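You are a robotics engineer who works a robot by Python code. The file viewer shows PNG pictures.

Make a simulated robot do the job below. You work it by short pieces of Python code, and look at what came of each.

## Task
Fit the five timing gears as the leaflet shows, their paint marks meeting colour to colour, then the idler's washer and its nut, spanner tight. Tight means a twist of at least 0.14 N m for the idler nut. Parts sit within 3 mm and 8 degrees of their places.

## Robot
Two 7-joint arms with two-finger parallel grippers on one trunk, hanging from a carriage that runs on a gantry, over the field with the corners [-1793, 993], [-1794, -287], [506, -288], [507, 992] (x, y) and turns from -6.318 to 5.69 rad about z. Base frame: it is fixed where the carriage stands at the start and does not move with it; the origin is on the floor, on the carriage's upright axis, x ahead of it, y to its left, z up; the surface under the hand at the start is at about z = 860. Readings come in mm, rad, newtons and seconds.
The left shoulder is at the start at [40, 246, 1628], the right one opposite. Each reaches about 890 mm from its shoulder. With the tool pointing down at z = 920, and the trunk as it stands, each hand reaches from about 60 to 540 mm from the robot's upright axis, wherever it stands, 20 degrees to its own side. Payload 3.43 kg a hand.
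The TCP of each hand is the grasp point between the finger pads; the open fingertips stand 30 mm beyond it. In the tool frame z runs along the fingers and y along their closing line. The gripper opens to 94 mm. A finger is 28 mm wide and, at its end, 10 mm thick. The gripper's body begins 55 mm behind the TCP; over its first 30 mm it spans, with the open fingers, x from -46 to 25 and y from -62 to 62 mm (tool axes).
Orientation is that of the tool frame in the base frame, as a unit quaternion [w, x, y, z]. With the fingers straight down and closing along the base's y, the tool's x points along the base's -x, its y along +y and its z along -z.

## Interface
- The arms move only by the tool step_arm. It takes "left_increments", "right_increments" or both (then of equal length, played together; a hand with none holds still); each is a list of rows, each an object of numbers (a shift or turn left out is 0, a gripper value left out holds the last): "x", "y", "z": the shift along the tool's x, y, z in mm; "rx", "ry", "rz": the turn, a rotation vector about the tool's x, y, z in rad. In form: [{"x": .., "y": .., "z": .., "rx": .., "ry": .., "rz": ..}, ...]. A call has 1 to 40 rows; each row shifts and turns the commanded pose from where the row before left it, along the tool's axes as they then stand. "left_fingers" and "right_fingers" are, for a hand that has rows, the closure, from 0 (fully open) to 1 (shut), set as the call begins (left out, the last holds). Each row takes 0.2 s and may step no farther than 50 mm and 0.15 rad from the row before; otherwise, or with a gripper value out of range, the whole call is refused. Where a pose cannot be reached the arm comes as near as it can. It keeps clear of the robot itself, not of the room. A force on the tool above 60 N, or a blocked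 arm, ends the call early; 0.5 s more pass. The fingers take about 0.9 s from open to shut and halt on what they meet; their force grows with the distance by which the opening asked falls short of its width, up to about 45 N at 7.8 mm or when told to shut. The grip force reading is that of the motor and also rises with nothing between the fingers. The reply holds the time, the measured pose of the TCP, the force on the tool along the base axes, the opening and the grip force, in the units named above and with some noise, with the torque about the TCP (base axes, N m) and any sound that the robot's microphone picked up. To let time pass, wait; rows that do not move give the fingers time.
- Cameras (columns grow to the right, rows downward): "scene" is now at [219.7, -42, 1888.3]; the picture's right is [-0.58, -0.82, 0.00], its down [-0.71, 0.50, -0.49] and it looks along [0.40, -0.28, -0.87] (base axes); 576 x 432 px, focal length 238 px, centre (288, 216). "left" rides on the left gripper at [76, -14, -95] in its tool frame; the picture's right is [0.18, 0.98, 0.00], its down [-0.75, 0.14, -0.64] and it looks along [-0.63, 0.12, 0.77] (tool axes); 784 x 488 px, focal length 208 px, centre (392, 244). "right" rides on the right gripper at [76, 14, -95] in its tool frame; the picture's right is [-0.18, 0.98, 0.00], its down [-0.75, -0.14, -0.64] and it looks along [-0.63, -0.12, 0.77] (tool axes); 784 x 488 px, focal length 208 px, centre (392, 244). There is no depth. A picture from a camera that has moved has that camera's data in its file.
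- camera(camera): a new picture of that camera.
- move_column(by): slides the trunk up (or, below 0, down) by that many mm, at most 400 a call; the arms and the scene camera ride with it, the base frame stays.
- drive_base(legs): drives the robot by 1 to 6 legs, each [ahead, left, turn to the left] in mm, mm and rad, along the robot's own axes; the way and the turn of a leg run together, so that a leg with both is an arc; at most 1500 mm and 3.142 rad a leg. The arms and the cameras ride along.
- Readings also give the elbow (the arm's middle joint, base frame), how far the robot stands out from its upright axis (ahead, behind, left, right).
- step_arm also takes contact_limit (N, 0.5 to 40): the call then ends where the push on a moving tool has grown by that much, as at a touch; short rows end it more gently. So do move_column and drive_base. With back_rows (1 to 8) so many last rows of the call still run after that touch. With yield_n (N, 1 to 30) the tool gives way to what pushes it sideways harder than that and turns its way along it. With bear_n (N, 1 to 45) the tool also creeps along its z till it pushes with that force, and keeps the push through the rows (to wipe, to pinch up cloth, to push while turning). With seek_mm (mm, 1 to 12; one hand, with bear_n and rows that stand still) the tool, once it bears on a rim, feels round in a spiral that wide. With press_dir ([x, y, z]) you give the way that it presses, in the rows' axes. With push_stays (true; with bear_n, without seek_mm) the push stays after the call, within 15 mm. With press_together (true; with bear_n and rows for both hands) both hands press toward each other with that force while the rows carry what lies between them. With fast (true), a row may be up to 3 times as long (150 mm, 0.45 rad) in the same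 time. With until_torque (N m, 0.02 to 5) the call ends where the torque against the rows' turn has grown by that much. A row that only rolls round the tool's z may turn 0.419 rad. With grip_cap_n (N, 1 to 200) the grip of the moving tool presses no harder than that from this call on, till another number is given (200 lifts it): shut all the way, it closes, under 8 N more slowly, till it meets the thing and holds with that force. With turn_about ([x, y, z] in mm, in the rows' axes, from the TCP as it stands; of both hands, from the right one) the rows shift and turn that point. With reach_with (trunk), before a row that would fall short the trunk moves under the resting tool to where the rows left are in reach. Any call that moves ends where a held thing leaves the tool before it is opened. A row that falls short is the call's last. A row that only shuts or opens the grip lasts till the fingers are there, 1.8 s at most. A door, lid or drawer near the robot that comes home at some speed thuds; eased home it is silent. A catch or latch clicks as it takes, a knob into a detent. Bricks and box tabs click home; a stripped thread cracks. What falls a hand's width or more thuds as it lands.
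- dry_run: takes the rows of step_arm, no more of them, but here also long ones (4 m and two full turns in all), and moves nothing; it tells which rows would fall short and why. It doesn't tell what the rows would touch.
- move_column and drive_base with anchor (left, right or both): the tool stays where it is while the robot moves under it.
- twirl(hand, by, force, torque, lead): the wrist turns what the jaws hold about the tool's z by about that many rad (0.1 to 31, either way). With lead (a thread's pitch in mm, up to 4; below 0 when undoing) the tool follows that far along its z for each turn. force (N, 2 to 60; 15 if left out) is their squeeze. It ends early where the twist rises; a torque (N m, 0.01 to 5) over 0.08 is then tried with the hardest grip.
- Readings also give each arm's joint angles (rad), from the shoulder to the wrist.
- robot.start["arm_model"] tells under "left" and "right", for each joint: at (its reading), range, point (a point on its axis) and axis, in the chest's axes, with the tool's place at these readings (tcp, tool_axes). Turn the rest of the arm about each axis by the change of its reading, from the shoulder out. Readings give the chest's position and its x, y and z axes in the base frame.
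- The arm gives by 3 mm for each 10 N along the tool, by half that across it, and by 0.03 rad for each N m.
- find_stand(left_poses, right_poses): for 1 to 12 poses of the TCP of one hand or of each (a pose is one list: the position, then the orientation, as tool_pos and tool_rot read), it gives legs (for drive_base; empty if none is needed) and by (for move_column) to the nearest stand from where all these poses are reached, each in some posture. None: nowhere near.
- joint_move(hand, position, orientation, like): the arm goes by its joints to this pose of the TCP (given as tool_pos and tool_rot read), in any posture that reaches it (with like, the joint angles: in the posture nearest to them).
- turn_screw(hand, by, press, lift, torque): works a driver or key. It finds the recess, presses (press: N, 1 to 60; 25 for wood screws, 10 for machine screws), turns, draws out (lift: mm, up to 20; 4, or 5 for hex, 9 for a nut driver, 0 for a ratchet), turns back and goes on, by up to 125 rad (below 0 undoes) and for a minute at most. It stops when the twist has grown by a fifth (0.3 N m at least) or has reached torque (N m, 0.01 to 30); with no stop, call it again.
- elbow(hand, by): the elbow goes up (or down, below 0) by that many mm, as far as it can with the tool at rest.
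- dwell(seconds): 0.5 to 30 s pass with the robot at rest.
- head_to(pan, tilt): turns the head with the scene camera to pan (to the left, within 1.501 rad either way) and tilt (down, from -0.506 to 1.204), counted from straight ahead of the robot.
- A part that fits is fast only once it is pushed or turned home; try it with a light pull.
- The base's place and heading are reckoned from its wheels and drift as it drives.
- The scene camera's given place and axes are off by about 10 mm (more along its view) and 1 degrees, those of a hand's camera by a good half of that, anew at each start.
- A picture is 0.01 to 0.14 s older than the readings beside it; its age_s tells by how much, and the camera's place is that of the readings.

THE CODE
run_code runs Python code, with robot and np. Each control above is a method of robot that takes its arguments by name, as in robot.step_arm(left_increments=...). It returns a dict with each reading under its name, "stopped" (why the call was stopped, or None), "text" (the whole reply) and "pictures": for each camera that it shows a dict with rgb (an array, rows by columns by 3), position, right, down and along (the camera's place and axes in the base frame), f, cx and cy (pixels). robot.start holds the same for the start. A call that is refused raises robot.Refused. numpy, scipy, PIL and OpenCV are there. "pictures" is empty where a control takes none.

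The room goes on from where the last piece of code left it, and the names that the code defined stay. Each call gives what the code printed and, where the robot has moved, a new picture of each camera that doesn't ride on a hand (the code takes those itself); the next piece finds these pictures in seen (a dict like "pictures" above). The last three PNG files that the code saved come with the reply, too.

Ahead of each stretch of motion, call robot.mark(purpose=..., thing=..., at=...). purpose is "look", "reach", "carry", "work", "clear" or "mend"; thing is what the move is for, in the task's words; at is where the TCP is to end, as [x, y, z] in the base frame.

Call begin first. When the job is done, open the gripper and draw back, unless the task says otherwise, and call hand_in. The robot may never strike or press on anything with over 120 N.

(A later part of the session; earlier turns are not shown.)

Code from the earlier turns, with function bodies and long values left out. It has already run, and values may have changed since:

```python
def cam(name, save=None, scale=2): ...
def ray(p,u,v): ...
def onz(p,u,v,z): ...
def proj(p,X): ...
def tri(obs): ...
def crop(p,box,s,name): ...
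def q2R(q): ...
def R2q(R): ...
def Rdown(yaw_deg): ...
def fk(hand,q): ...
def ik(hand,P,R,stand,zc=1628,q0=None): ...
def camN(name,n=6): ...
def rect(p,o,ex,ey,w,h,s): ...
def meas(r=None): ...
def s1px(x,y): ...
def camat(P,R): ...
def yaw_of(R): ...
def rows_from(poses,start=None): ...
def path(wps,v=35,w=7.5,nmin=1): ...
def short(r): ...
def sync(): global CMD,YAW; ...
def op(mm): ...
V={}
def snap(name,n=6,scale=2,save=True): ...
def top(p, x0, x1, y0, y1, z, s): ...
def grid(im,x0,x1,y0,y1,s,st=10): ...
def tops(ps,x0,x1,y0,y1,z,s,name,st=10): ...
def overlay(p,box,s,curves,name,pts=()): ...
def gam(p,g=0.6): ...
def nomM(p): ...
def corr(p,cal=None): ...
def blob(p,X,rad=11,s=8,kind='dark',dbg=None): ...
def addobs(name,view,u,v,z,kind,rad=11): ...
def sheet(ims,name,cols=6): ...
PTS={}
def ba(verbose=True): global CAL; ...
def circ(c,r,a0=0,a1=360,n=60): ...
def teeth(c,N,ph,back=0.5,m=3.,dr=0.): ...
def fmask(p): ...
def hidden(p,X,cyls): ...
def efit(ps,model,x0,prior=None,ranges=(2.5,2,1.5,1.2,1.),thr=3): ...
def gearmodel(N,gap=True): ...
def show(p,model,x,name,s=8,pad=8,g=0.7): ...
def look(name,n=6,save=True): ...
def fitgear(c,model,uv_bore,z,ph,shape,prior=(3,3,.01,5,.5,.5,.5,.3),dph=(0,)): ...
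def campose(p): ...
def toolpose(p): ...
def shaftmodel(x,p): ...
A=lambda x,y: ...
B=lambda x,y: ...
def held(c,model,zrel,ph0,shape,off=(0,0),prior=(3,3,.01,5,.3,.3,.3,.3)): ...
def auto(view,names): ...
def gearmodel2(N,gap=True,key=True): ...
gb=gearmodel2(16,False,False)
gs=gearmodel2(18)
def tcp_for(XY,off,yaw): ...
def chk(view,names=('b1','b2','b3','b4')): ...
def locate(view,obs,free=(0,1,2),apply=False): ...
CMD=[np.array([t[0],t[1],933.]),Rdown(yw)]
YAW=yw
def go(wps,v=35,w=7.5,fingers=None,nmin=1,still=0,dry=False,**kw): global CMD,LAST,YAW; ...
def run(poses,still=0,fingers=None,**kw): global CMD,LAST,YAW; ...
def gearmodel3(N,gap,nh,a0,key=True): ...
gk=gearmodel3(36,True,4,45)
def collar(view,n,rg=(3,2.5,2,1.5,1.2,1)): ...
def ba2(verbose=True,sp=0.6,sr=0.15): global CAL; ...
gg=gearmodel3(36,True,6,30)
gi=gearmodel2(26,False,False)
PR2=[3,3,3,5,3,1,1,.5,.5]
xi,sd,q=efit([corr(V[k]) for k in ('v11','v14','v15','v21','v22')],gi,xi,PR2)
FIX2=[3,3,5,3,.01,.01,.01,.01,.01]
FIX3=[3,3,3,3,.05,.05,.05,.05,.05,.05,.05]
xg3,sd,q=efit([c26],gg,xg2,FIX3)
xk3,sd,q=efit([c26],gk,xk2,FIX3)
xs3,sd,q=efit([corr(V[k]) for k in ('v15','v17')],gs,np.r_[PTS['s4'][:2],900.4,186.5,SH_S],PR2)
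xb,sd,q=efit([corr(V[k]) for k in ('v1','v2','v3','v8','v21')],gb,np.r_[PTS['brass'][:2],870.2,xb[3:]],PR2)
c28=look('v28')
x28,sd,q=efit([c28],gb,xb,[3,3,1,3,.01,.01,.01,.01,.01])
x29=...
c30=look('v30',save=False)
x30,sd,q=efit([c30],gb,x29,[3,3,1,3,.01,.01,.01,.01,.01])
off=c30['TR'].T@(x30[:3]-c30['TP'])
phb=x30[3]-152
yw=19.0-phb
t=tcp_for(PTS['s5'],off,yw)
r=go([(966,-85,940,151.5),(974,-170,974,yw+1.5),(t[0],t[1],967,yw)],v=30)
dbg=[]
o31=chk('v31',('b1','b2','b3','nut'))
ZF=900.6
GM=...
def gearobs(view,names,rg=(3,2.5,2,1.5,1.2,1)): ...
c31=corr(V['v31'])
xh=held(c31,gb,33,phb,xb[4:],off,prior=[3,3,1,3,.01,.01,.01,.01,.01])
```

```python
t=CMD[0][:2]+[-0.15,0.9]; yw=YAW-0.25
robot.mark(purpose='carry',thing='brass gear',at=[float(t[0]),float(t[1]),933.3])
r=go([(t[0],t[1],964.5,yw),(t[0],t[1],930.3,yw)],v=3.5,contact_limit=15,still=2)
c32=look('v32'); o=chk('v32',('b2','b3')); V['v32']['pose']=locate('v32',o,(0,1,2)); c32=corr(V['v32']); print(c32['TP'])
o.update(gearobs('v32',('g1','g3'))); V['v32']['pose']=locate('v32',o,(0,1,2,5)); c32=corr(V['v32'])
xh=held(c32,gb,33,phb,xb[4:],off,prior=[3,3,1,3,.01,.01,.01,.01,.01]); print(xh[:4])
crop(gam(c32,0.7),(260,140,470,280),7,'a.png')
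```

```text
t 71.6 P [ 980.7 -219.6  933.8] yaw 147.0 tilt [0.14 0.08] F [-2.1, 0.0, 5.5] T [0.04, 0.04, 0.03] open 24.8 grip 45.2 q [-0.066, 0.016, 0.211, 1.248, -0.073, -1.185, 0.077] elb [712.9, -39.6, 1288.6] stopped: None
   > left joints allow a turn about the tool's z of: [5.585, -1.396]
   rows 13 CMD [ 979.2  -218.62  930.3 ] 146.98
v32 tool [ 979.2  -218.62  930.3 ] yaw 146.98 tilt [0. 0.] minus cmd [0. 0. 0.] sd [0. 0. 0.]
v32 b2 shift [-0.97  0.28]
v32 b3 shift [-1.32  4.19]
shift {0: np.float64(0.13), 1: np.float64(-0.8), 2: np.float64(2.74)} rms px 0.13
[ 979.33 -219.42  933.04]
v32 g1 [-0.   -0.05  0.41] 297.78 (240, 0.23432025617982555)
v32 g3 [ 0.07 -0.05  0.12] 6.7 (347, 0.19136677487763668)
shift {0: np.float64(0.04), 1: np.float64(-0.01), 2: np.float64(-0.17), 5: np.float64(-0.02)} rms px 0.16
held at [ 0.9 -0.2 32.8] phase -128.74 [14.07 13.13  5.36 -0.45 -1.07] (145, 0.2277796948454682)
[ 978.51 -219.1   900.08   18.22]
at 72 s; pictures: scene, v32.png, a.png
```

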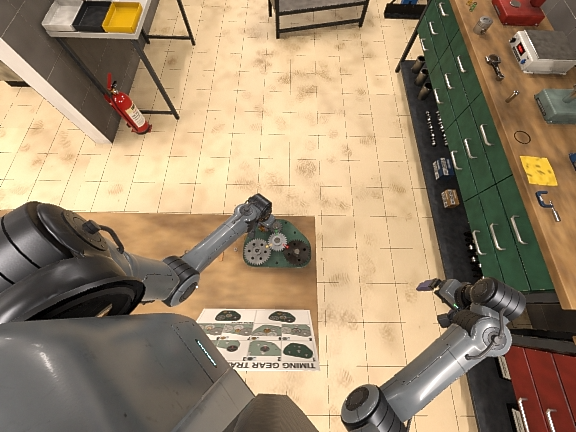

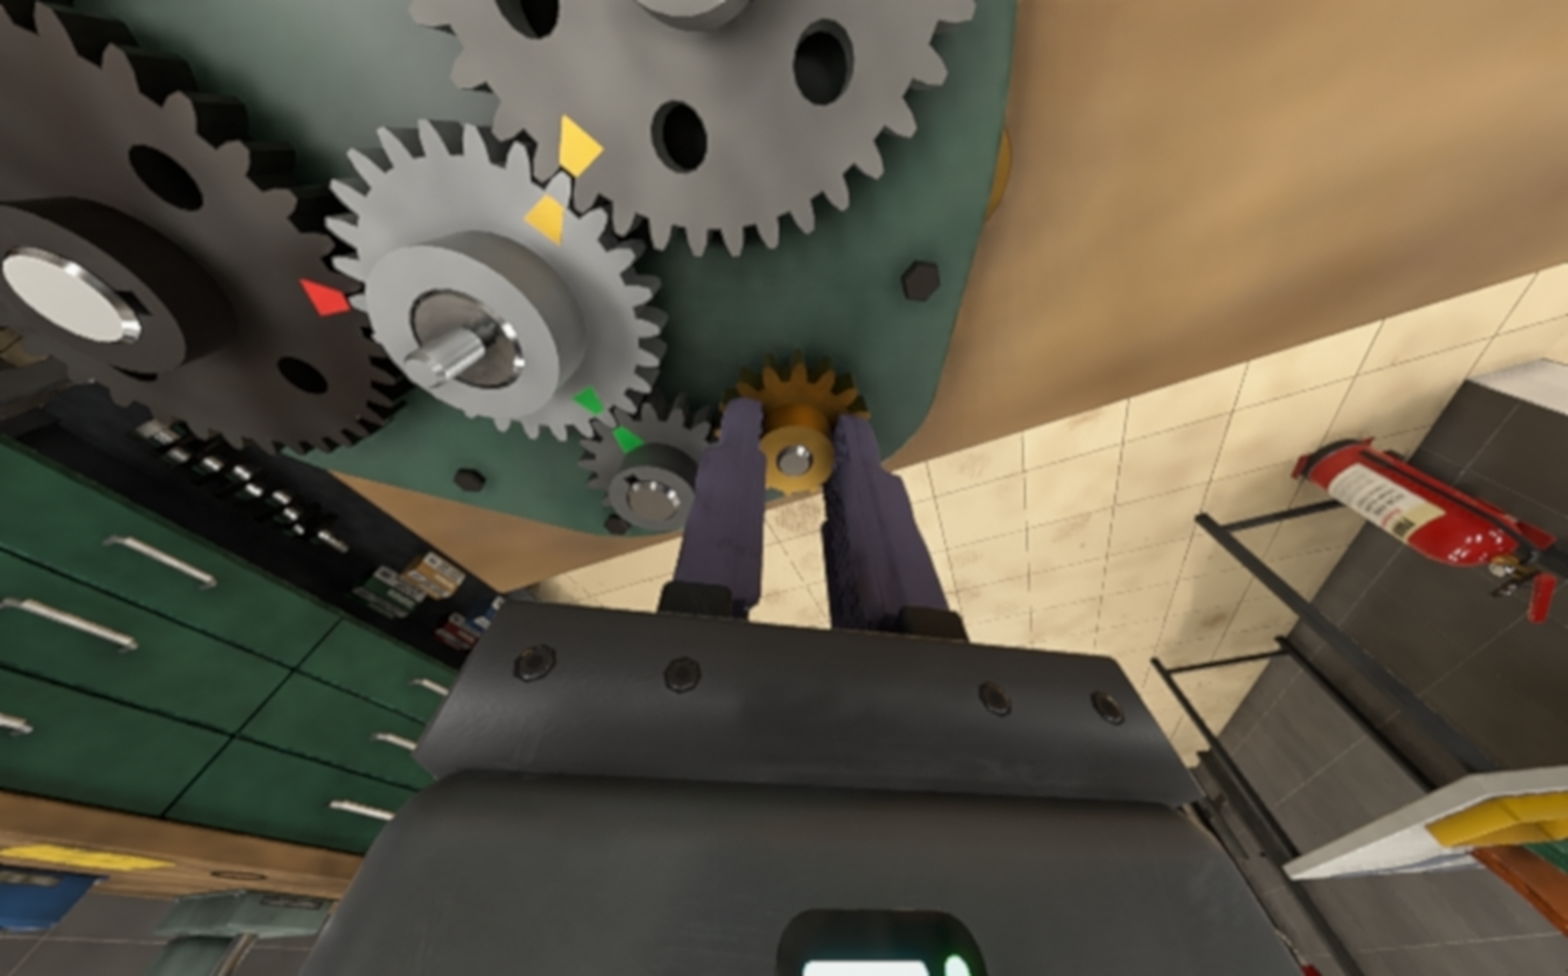

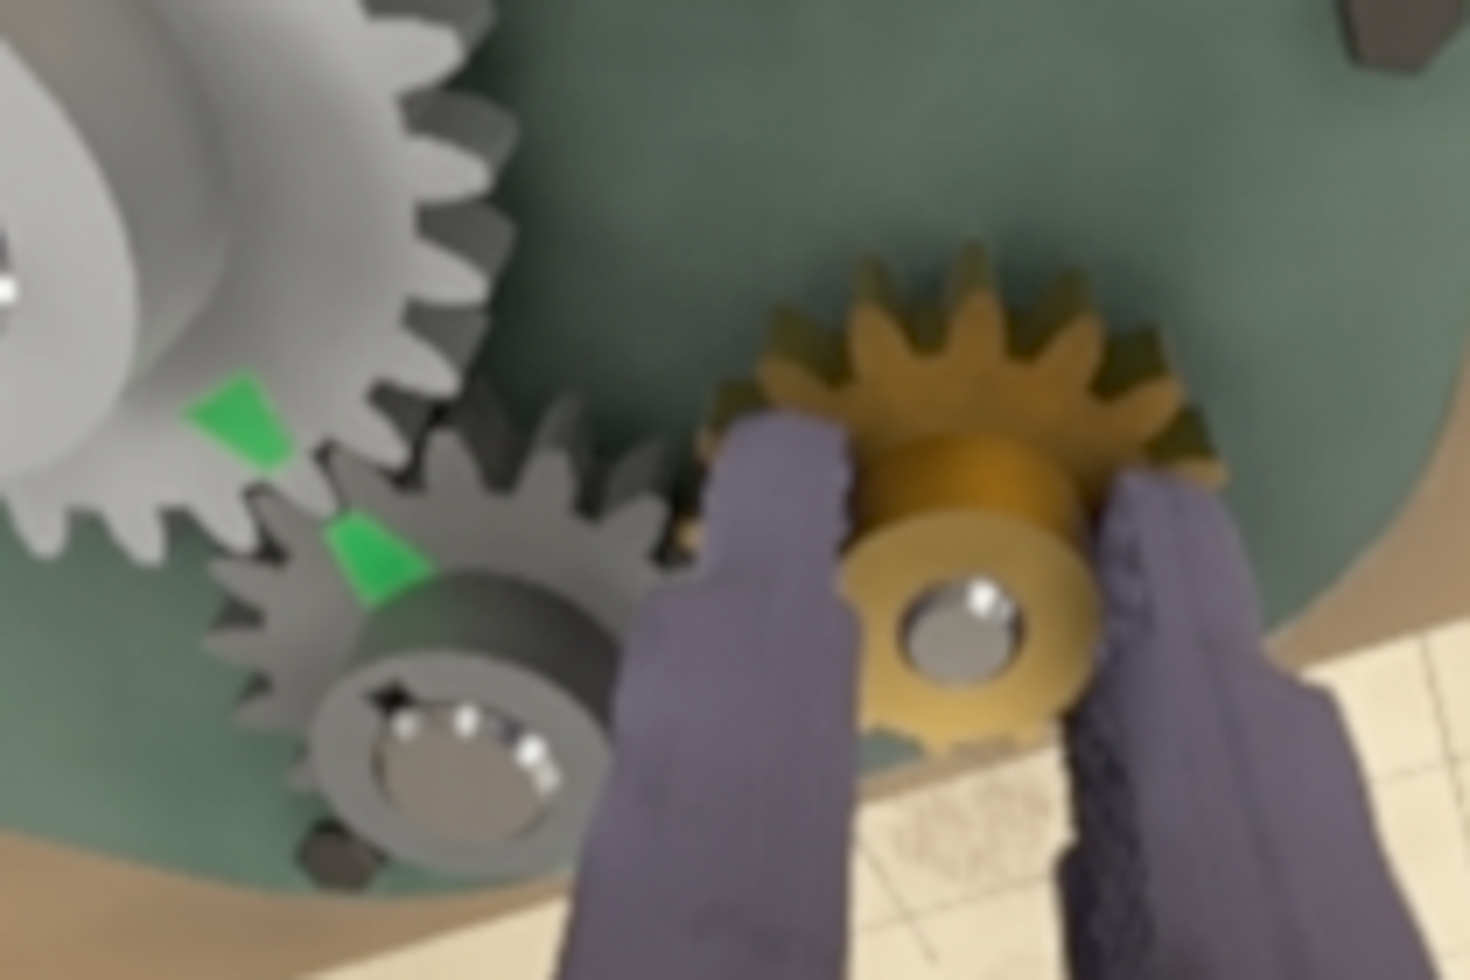

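```python
for k in ('v28','v29'):
    o=chk(k,('b2','brass','nut')); o.update(gearobs(k,('g1',))); V[k]['pose']=locate(k,o,(0,1,2,5))
def washmodel(x,p):
    X,Y,z0,th,R=x
    d=x[:2]-p['position'][:2]; a=np.degrees(np.arctan2(d[1],d[0]))
    cs=[]
    ang=np.linspace(10,150,50); vis=np.cos(np.radians(ang-a))
    cs.append(circ([X,Y,z0+th],R,10,150,50))
    return cs,[]
ks=('v1','v21','v22','v31','v2','v28','v29','v3')
ims=[]
for k in ks:
    c=corr(V[k]); print(k,c['position'])
    ims.append(grid(top(gam(c,0.7),905,965,-170,-115,863.3,8),905,965,-170,-115,8))
sheet(ims,'a.png',4)
ims=[]
for k in ks:
    c=corr(V[k]); ims.append(grid(top(gam(c,0.7),895,985,-180,-110,886,6),895,985,-180,-110,6))
sheet(ims,'b.png',4)
```

```text
v28 b2 shift [-0.49  0.54]
v28 brass shift [-0.08  0.78]
v28 nut shift [-0.49  1.16]
v28 g1 [-1.07  1.56  0.86] 297.46 (480, 0.24248222567528846)
shift {0: np.float64(0.42), 1: np.float64(-0.88), 2: np.float64(-0.75), 5: np.float64(0.33)} rms px 0.11
v29 b2 shift [0.14 1.37]
v29 brass shift [0.38 1.41]
v29 nut shift [0.4  1.77]
v29 g1 [-0.28  2.38  0.46] 297.42 (344, 0.22963983242445662)
shift {0: np.float64(-0.42), 1: np.float64(-1.37), 2: np.float64(-0.22), 5: np.float64(0.37)} rms px 0.18
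v1 [ 920.65 -160.3  1092.88]
v21 [ 815.67 -135.35 1055.47]
v22 [ 815.05 -135.62 1021.04]
v31 [ 904.41 -194.27 1056.07]
v2 [ 908.69  -40.85 1072.86]
v28 [ 888.5   -64.11 1016.14]
v29 [887.67 -63.86 991.37]
v3 [ 862.55   55.09 1030.69]
at 72 s; pictures: a.png, b.png
```

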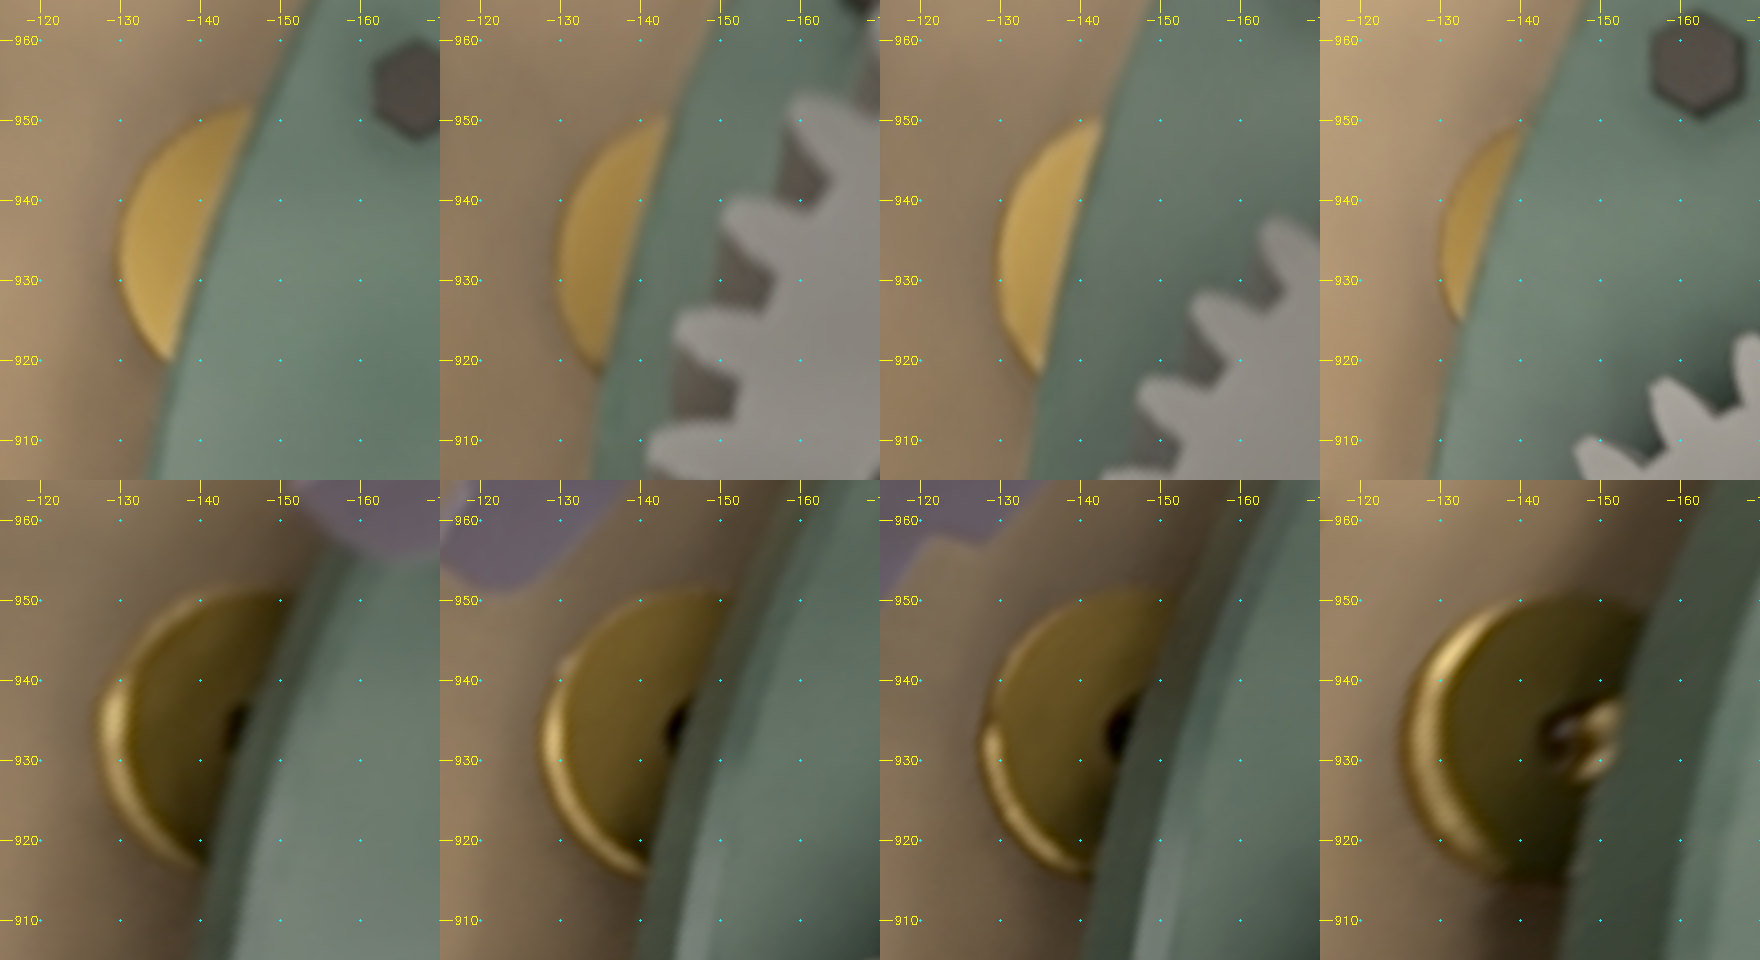

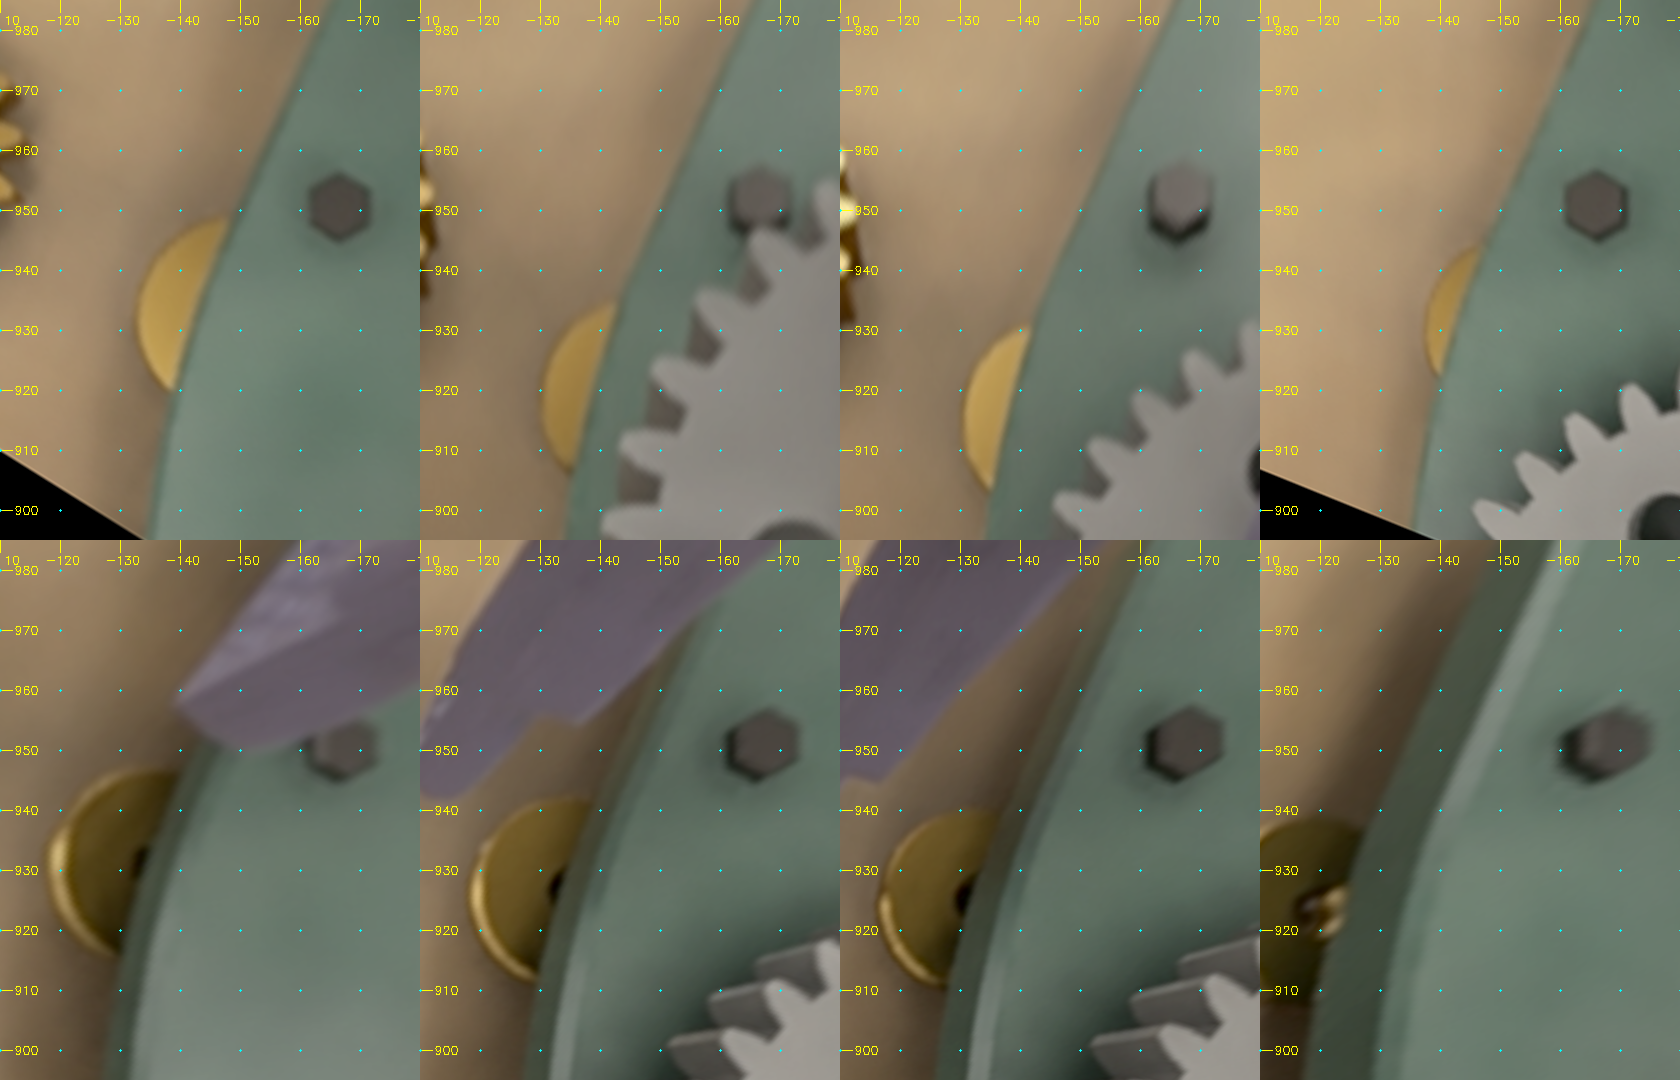

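```python
robot.mark(purpose='clear',thing='brass gear',at=[float(t[0]),float(t[1]),933])
r=go([(t[0],t[1],933,yw)],fingers=op(36),still=1)
assert r['left_opening']>31
nw=np.array([0.33,0.944]); W0=np.array([933.2,-147.5]); tw=W0+nw*(5.2+16.7)
robot.mark(purpose='reach',thing="idler's washer",at=[float(tw[0]),float(tw[1]),894])
go([(978.5,-215,964,145),(955,-155,972,103)])
c33=look('v33',save=False)
go([(tw[0]+1,tw[1]-2,950,76),(tw[0],tw[1],922,70.7)],fingers=op(4),v=25)
c34=look('v34'); dbg=[]
o=chk('v34',('b2','nut')); o.update(gearobs('v34',('g1',))); V['v34']['pose']=locate('v34',o,(0,1,2,5)); c34=corr(V['v34'])
edge=np.array([(900,-134.5),(920,-138.3),(930,-141),(940,-144.6),(950,-149),(970,-157.5)])
overlay(gam(c34),(300,130,500,290),7,[(circ([*W0,864.4],18),(255,0,0)),(np.c_[edge,np.full(6,883)],(0,255,255)),(np.c_[edge,np.full(6,875)],(0,255,255))],'a.png')
```

```text
t 72.4 P [ 980.9 -218.7  934.2] yaw 147.1 tilt [0.14 0.08] F [-0.1, 0.5, 0.1] T [0.03, 0.01, 0.01] open 35.5 grip 0.0 q [-0.068, 0.016, 0.213, 1.25, -0.073, -1.185, 0.077] elb [714.5, -39.8, 1288.9] stopped: None
   > left joints allow a turn about the tool's z of: [5.585, -1.396]
   rows 2 CMD [ 979.2  -218.62  933.  ] 146.98
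t 74.6 P [ 955.8 -154.8  972.4] yaw 103.2 tilt [ 0.09 -0.07] F [-1.0, 0.2, 1.5] T [-0.02, -0.02, -0.01] open 35.5 grip 0.1 q [-0.274, 0.093, 0.286, 1.525, -0.522, -1.243, -0.304] elb [680.3, 29.1, 1295.7] stopped: None
   > left joints allow a turn about the tool's z of: [4.189, -1.92]
   rows 9 CMD [ 955. -155.  972.] 103.0
v33 tool [ 955. -155.  972.] yaw 103.00 tilt [0. 0.] minus cmd [0. 0. 0.] sd [0. 0. 0.]
t 76.2 P [ 939.9 -127.4  922.5] yaw 70.9 tilt [0.21 0.29] F [-0.6, -0.2, -0.2] T [-0.02, 0.0, -0.01] open 3.3 grip 0.1 q [-0.288, 0.297, 0.068, 1.358, -0.574, -1.0, -0.593] elb [726.4, 73.3, 1305.9] stopped: None
   > left joints allow a turn about the tool's z of: [4.189, -2.094]
   rows 6 CMD [ 940.43 -126.83  922.  ] 70.7
v34 tool [ 940.43 -126.83  922.  ] yaw 70.70 tilt [0. 0.] minus cmd [0. 0. 0.] sd [0. 0. 0.]
v34 nut shift [0.4  0.44]
v34 g1 [1.02 1.39 1.1 ] 297.81 (222, 0.18896591849631242)
shift {0: np.float64(-0.64), 1: np.float64(-0.6), 2: np.float64(-0.54), 5: np.float64(0.03)} rms px 0.0
at 76 s; pictures: scene, v34.png, a.png
```

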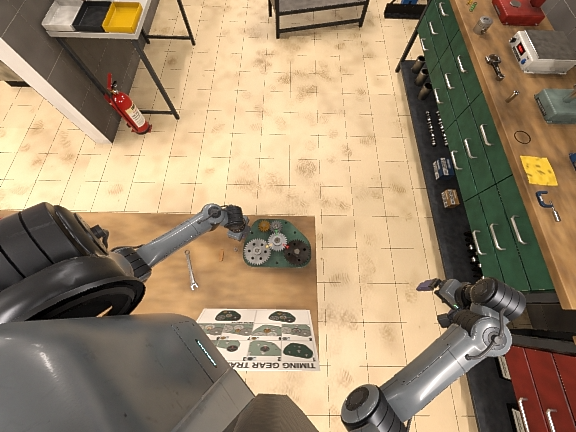

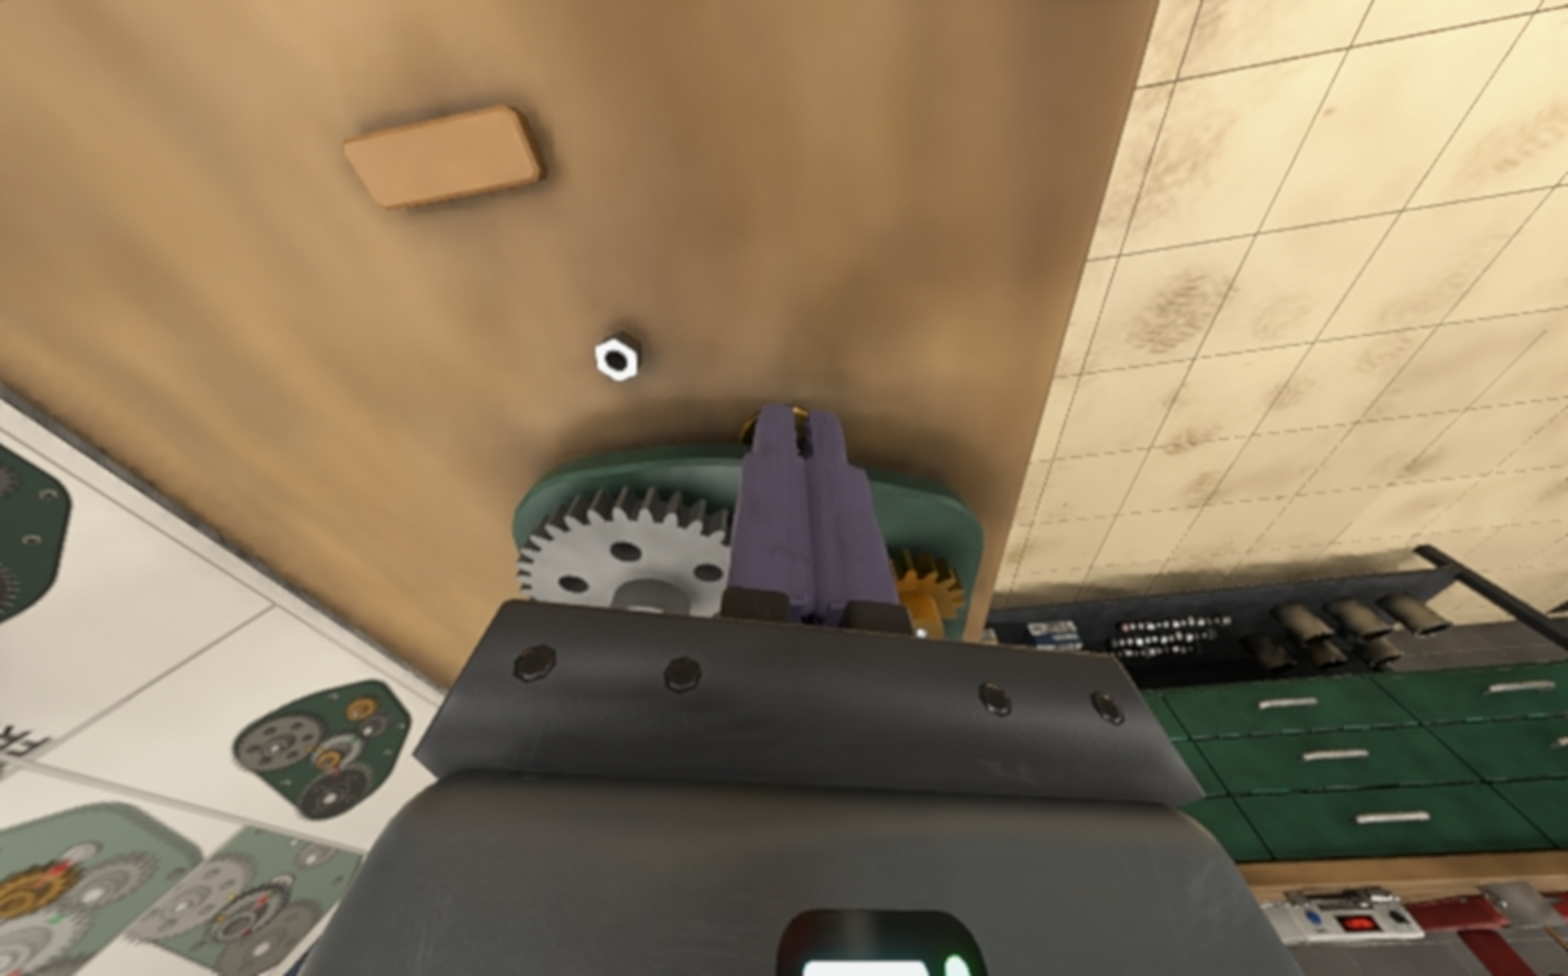

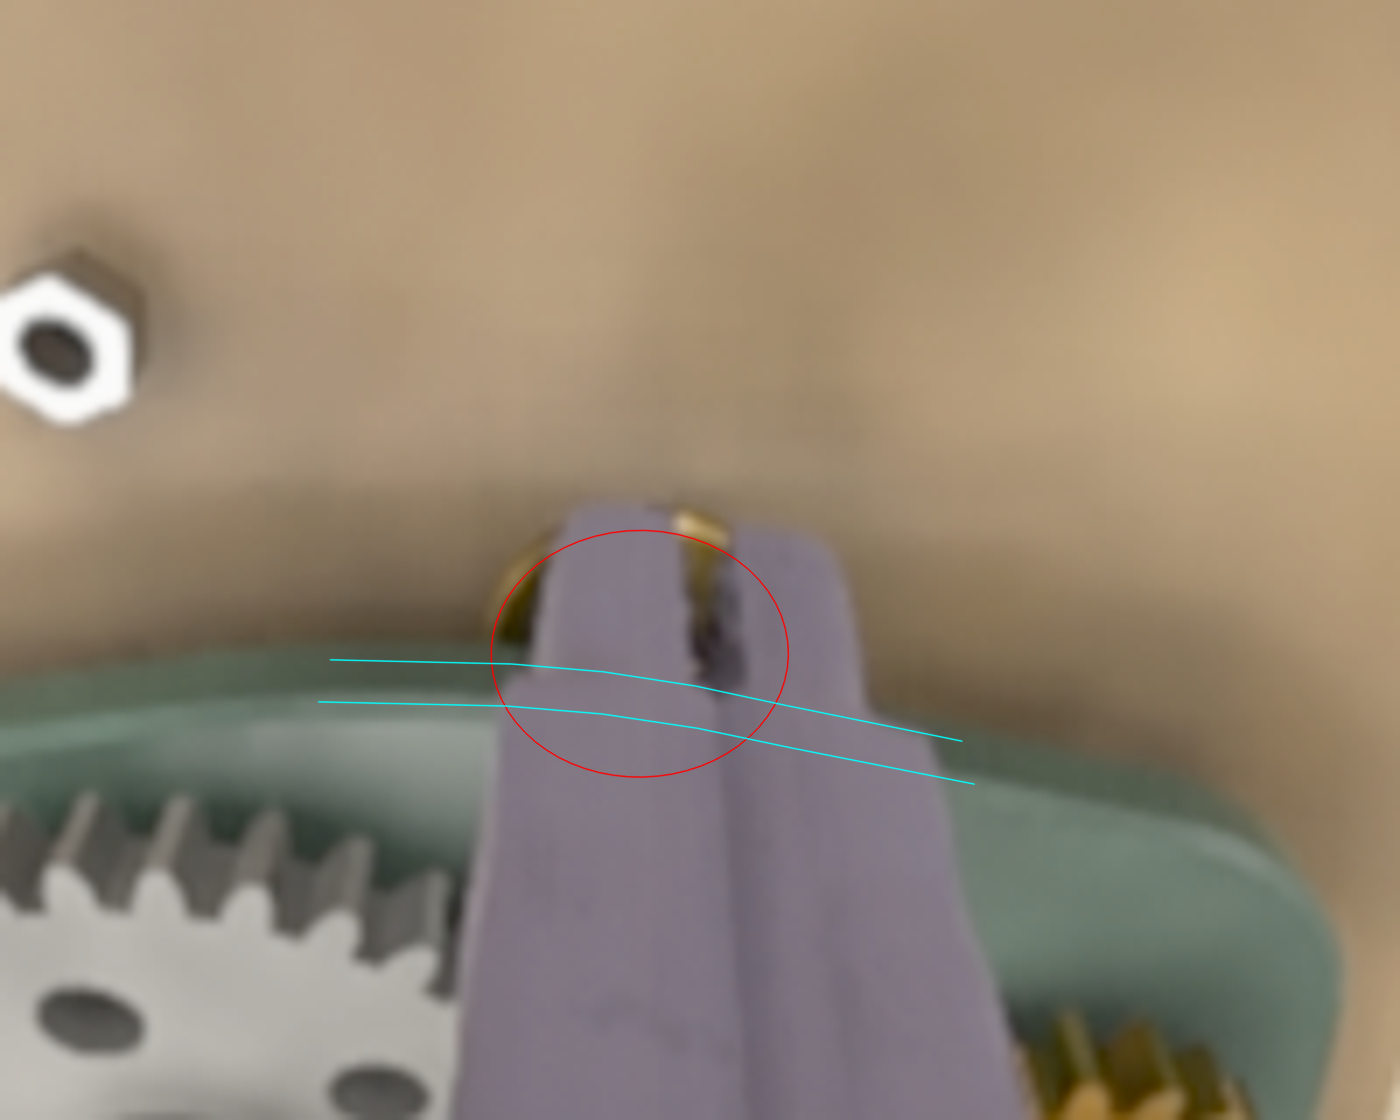

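```python
tw2=tw+nw*1.2
r=go([(tw2[0],tw2[1],915,70.7),(tw2[0],tw2[1],892.6,70.7)],v=5,contact_limit=14,still=3)
c35=look('v35',save=False)
o=chk('v35',('nut',)); 
crop(gam(c35),(260,130,520,310),5,'a.png')
```

```text
t 78.3 P [ 942.3 -126.7  895.1] yaw 70.9 tilt [0.28 0.2 ] F [-0.7, -0.1, -0.7] T [0.01, 0.0, -0.02] open 3.3 grip 0.1 q [-0.237, 0.307, 0.007, 1.225, -0.497, -0.916, -0.634] elb [740.1, 63.0, 1304.6] stopped: None
   > left joints allow a turn about the tool's z of: [4.189, -2.269]
   rows 10 CMD [ 940.82 -125.69  892.6 ] 70.7
v35 tool [ 940.82 -125.69  892.6 ] yaw 70.70 tilt [0. 0.] minus cmd [0. 0. 0.] sd [0. 0. 0.]
v35 nut shift [0.29 1.  ]
at 78 s; pictures: scene, a.png
```

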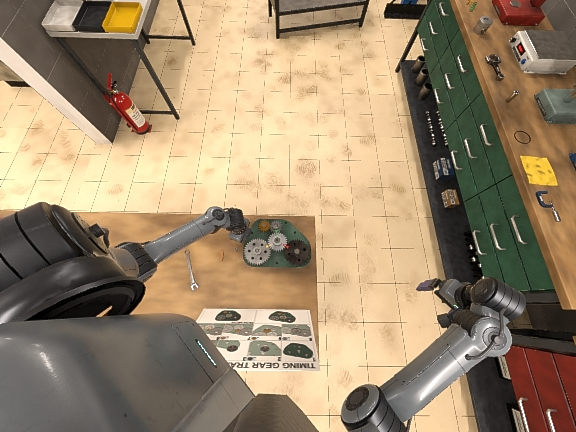

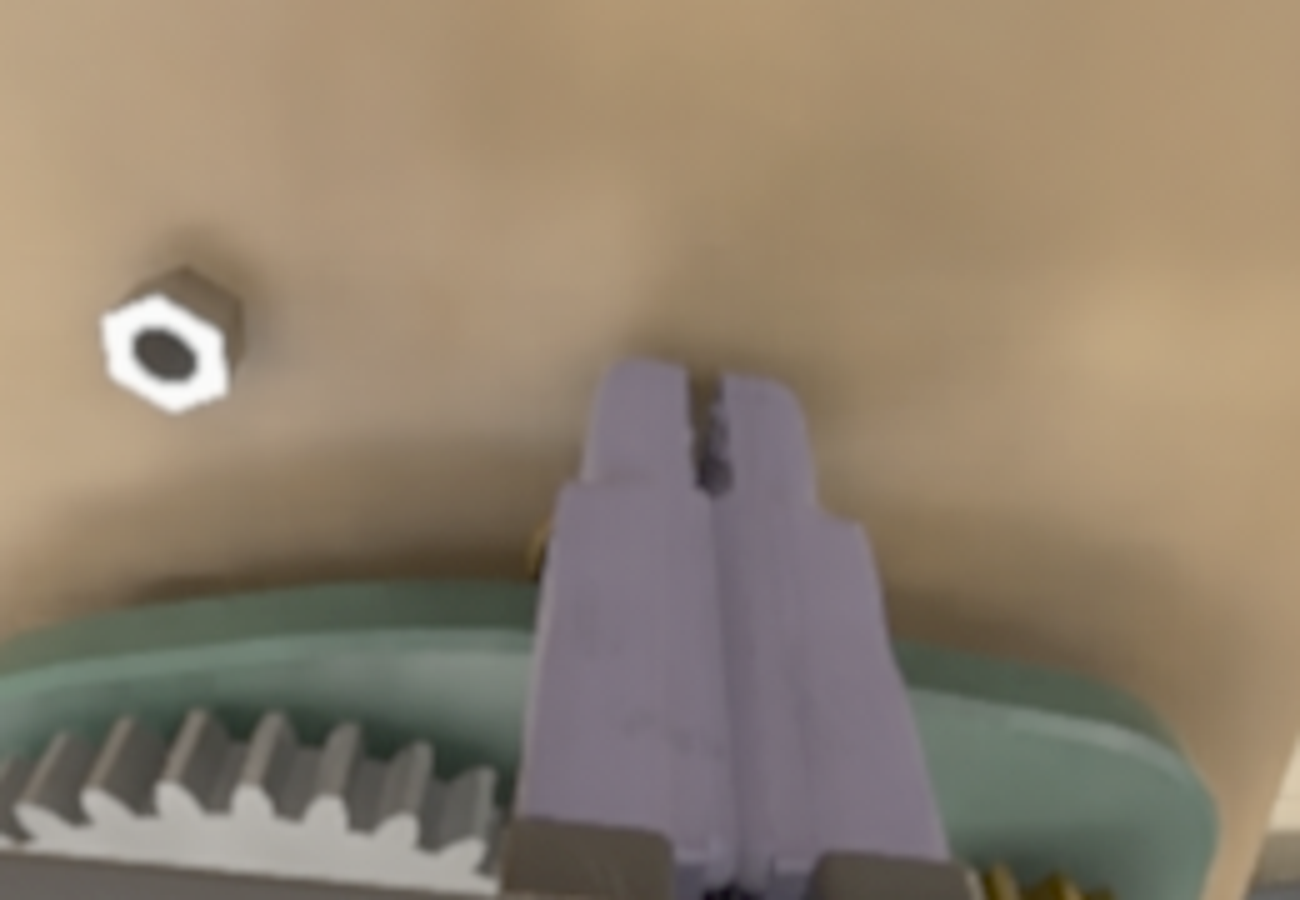

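```python
r=go([(tw2[0],tw2[1],890.1,70.7)],v=1.5,still=3)
P,R=campose(camN('left',1)); print(P)
```

```text
t 79.4 P [ 942.4 -126.6  895. ] yaw 71.0 tilt [ 0.07 -0.09] F [-2.2, 1.1, 6.1] T [-0.05, 0.1, 0.02] open 3.5 grip 0.3 q [-0.236, 0.307, 0.01, 1.222, -0.506, -0.916, -0.634] elb [740.1, 63.0, 1304.6] stopped: None
   > left joints allow a turn about the tool's z of: [4.189, -2.269]
   rows 5 CMD [ 940.82 -125.69  890.1 ] 70.7
[ 940.99 -126.76  894.27]
at 79 s; pictures: scene
```

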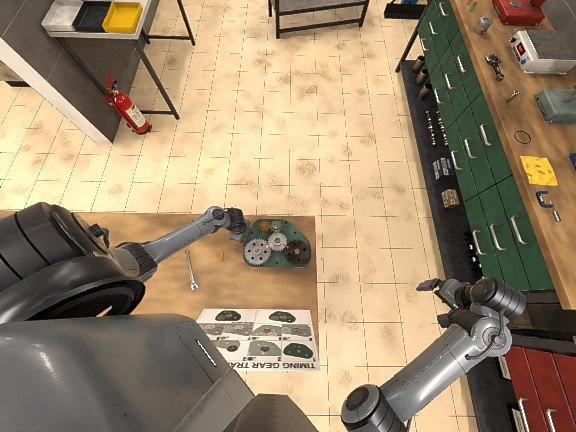

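```python
tw3=tw2+nw*31
robot.mark(purpose='work',thing="idler's washer",at=[float(tw3[0]),float(tw3[1]),893])
r=go([(tw3[0],tw3[1],890.1,70.7)],v=6)
W1=W0+nw*30
robot.mark(purpose='reach',thing="idler's washer",at=[float(W1[0]),float(W1[1]),890])
r=go([(tw3[0],tw3[1],899,70.7)],v=6)
r=go([(W1[0],W1[1],903,70.7)],v=8,fingers=op(48))
c36=look('v36')
o=chk('v36',('nut',))
tops([gam(c36)],910,975,-152,-87,863.5,12,'a.png')
```

```text
t 80.9 P [952.  -97.1 894.4] yaw 71.0 tilt [ 0.13 -0.19] F [0.2, 0.3, 6.7] T [-0.03, 0.06, -0.04] open 3.8 grip 0.0 q [-0.26, 0.325, 0.073, 1.21, -0.541, -0.885, -0.663] elb [739.0, 69.9, 1312.4] stopped: None
   > left joints allow a turn about the tool's z of: [4.189, -2.443]
   rows 6 CMD [951.05 -96.43 890.1 ] 70.7
t 81.6 P [951.3 -97.1 901.1] yaw 71.0 tilt [ 0.16 -0.03] F [-0.9, 0.3, -0.7] T [0.02, 0.0, -0.02] open 3.8 grip 0.0 q [-0.276, 0.326, 0.084, 1.246, -0.555, -0.904, -0.648] elb [735.1, 73.5, 1312.0] stopped: None
   > left joints allow a turn about the tool's z of: [4.189, -2.443]
   rows 2 CMD [951.05 -96.43 899.  ] 70.7
t 82.7 P [ 942.8 -119.8  904.8] yaw 70.9 tilt [ 0.16 -0.03] F [-0.5, 0.4, -0.2] T [-0.01, 0.0, -0.02] open 48.4 grip 0.0 q [-0.264, 0.305, 0.049, 1.271, -0.532, -0.942, -0.634] elb [734.0, 66.4, 1310.1] stopped: None
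   > left joints allow a turn about the tool's z of: [4.189, -2.269]
   rows 4 CMD [ 943.1  -119.18  903.  ] 70.7
v36 tool [ 943.1  -119.18  903.  ] yaw 70.70 tilt [0. 0.] minus cmd [0. 0. 0.] sd [0. 0. 0.]
v36 nut shift [0.61 0.44]
at 83 s; pictures: scene, v36.png, a.png
```

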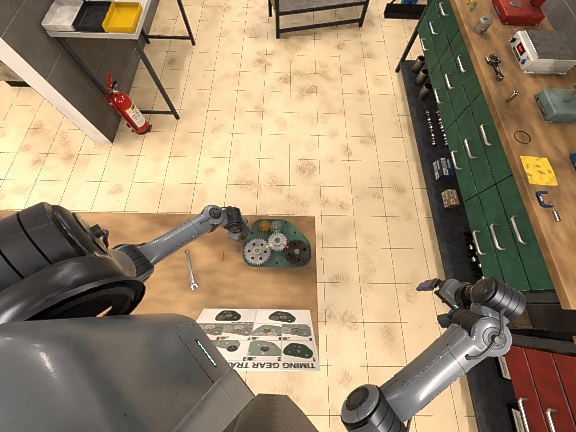

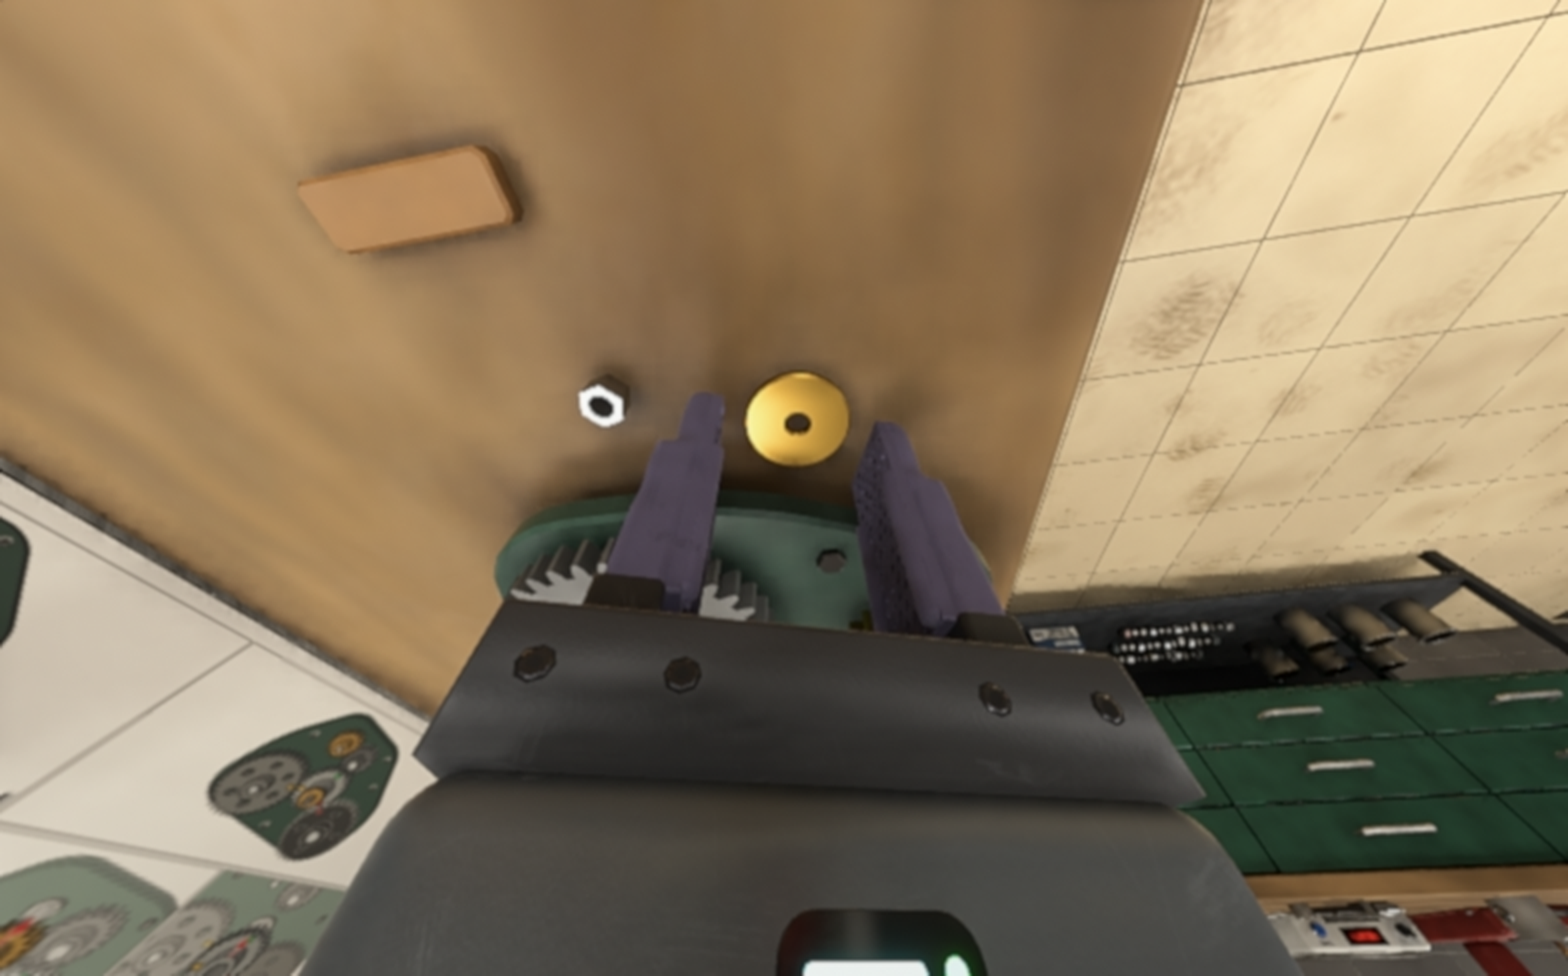

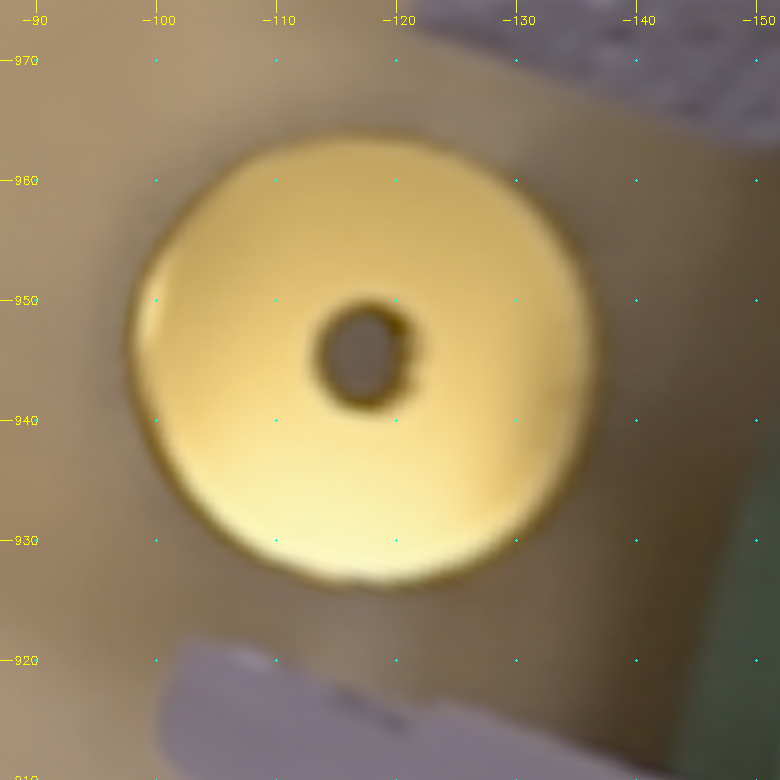

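```python
def wm(x,p):
    X,Y,Z,R,th,rh=x
    d=x[:2]-p['position'][:2]; a=np.degrees(np.arctan2(d[1],d[0]))
    return [circ([X,Y,Z],R,a-88,a+88,40),circ([X,Y,Z-th],R,a+92,a+268,40),circ([X,Y,Z],rh,a+80,a+280,20)],[]
xw,sd,q=efit([c36],wm,[945,-117.8,863,18.7,2.7,4.6],[3,3,.01,1,1,1]); print(xw,q)
r=go([(xw[0],xw[1],896,70.7),(xw[0],xw[1],889.0,70.7)],v=4,contact_limit=10,still=3)
c37=look('v37',save=False)
xw2,sd,q=efit([c37],wm,xw,[3,3,3,.01,.01,.01]); print(xw2,q)
show(c37,wm,xw2,'a.png',10,pad=25)
```

```text
[ 945.12 -118.14  863.     18.45    2.3     4.63] (98, 0.190742161507776)
t 84.3 P [ 945.3 -119.2  888.6] yaw 71.0 tilt [0.09 0.07] F [-1.2, 0.4, 0.1] T [-0.01, 0.08, 0.01] open 48.6 grip 0.3 q [-0.232, 0.309, 0.024, 1.199, -0.503, -0.901, -0.654] elb [738.7, 57.2, 1305.0] stopped: None
   > left joints allow a turn about the tool's z of: [4.189, -2.269]
   rows 7 CMD [ 945.12 -118.14  889.  ] 70.7
v37 tool [ 945.12 -118.14  889.  ] yaw 70.70 tilt [0. 0.] minus cmd [0. 0. 0.] sd [0. 0. 0.]
[ 944.64 -117.78  862.77   18.45    2.3     4.64] (95, 0.18902712224721568)
at 84 s; pictures: scene, a.png
```

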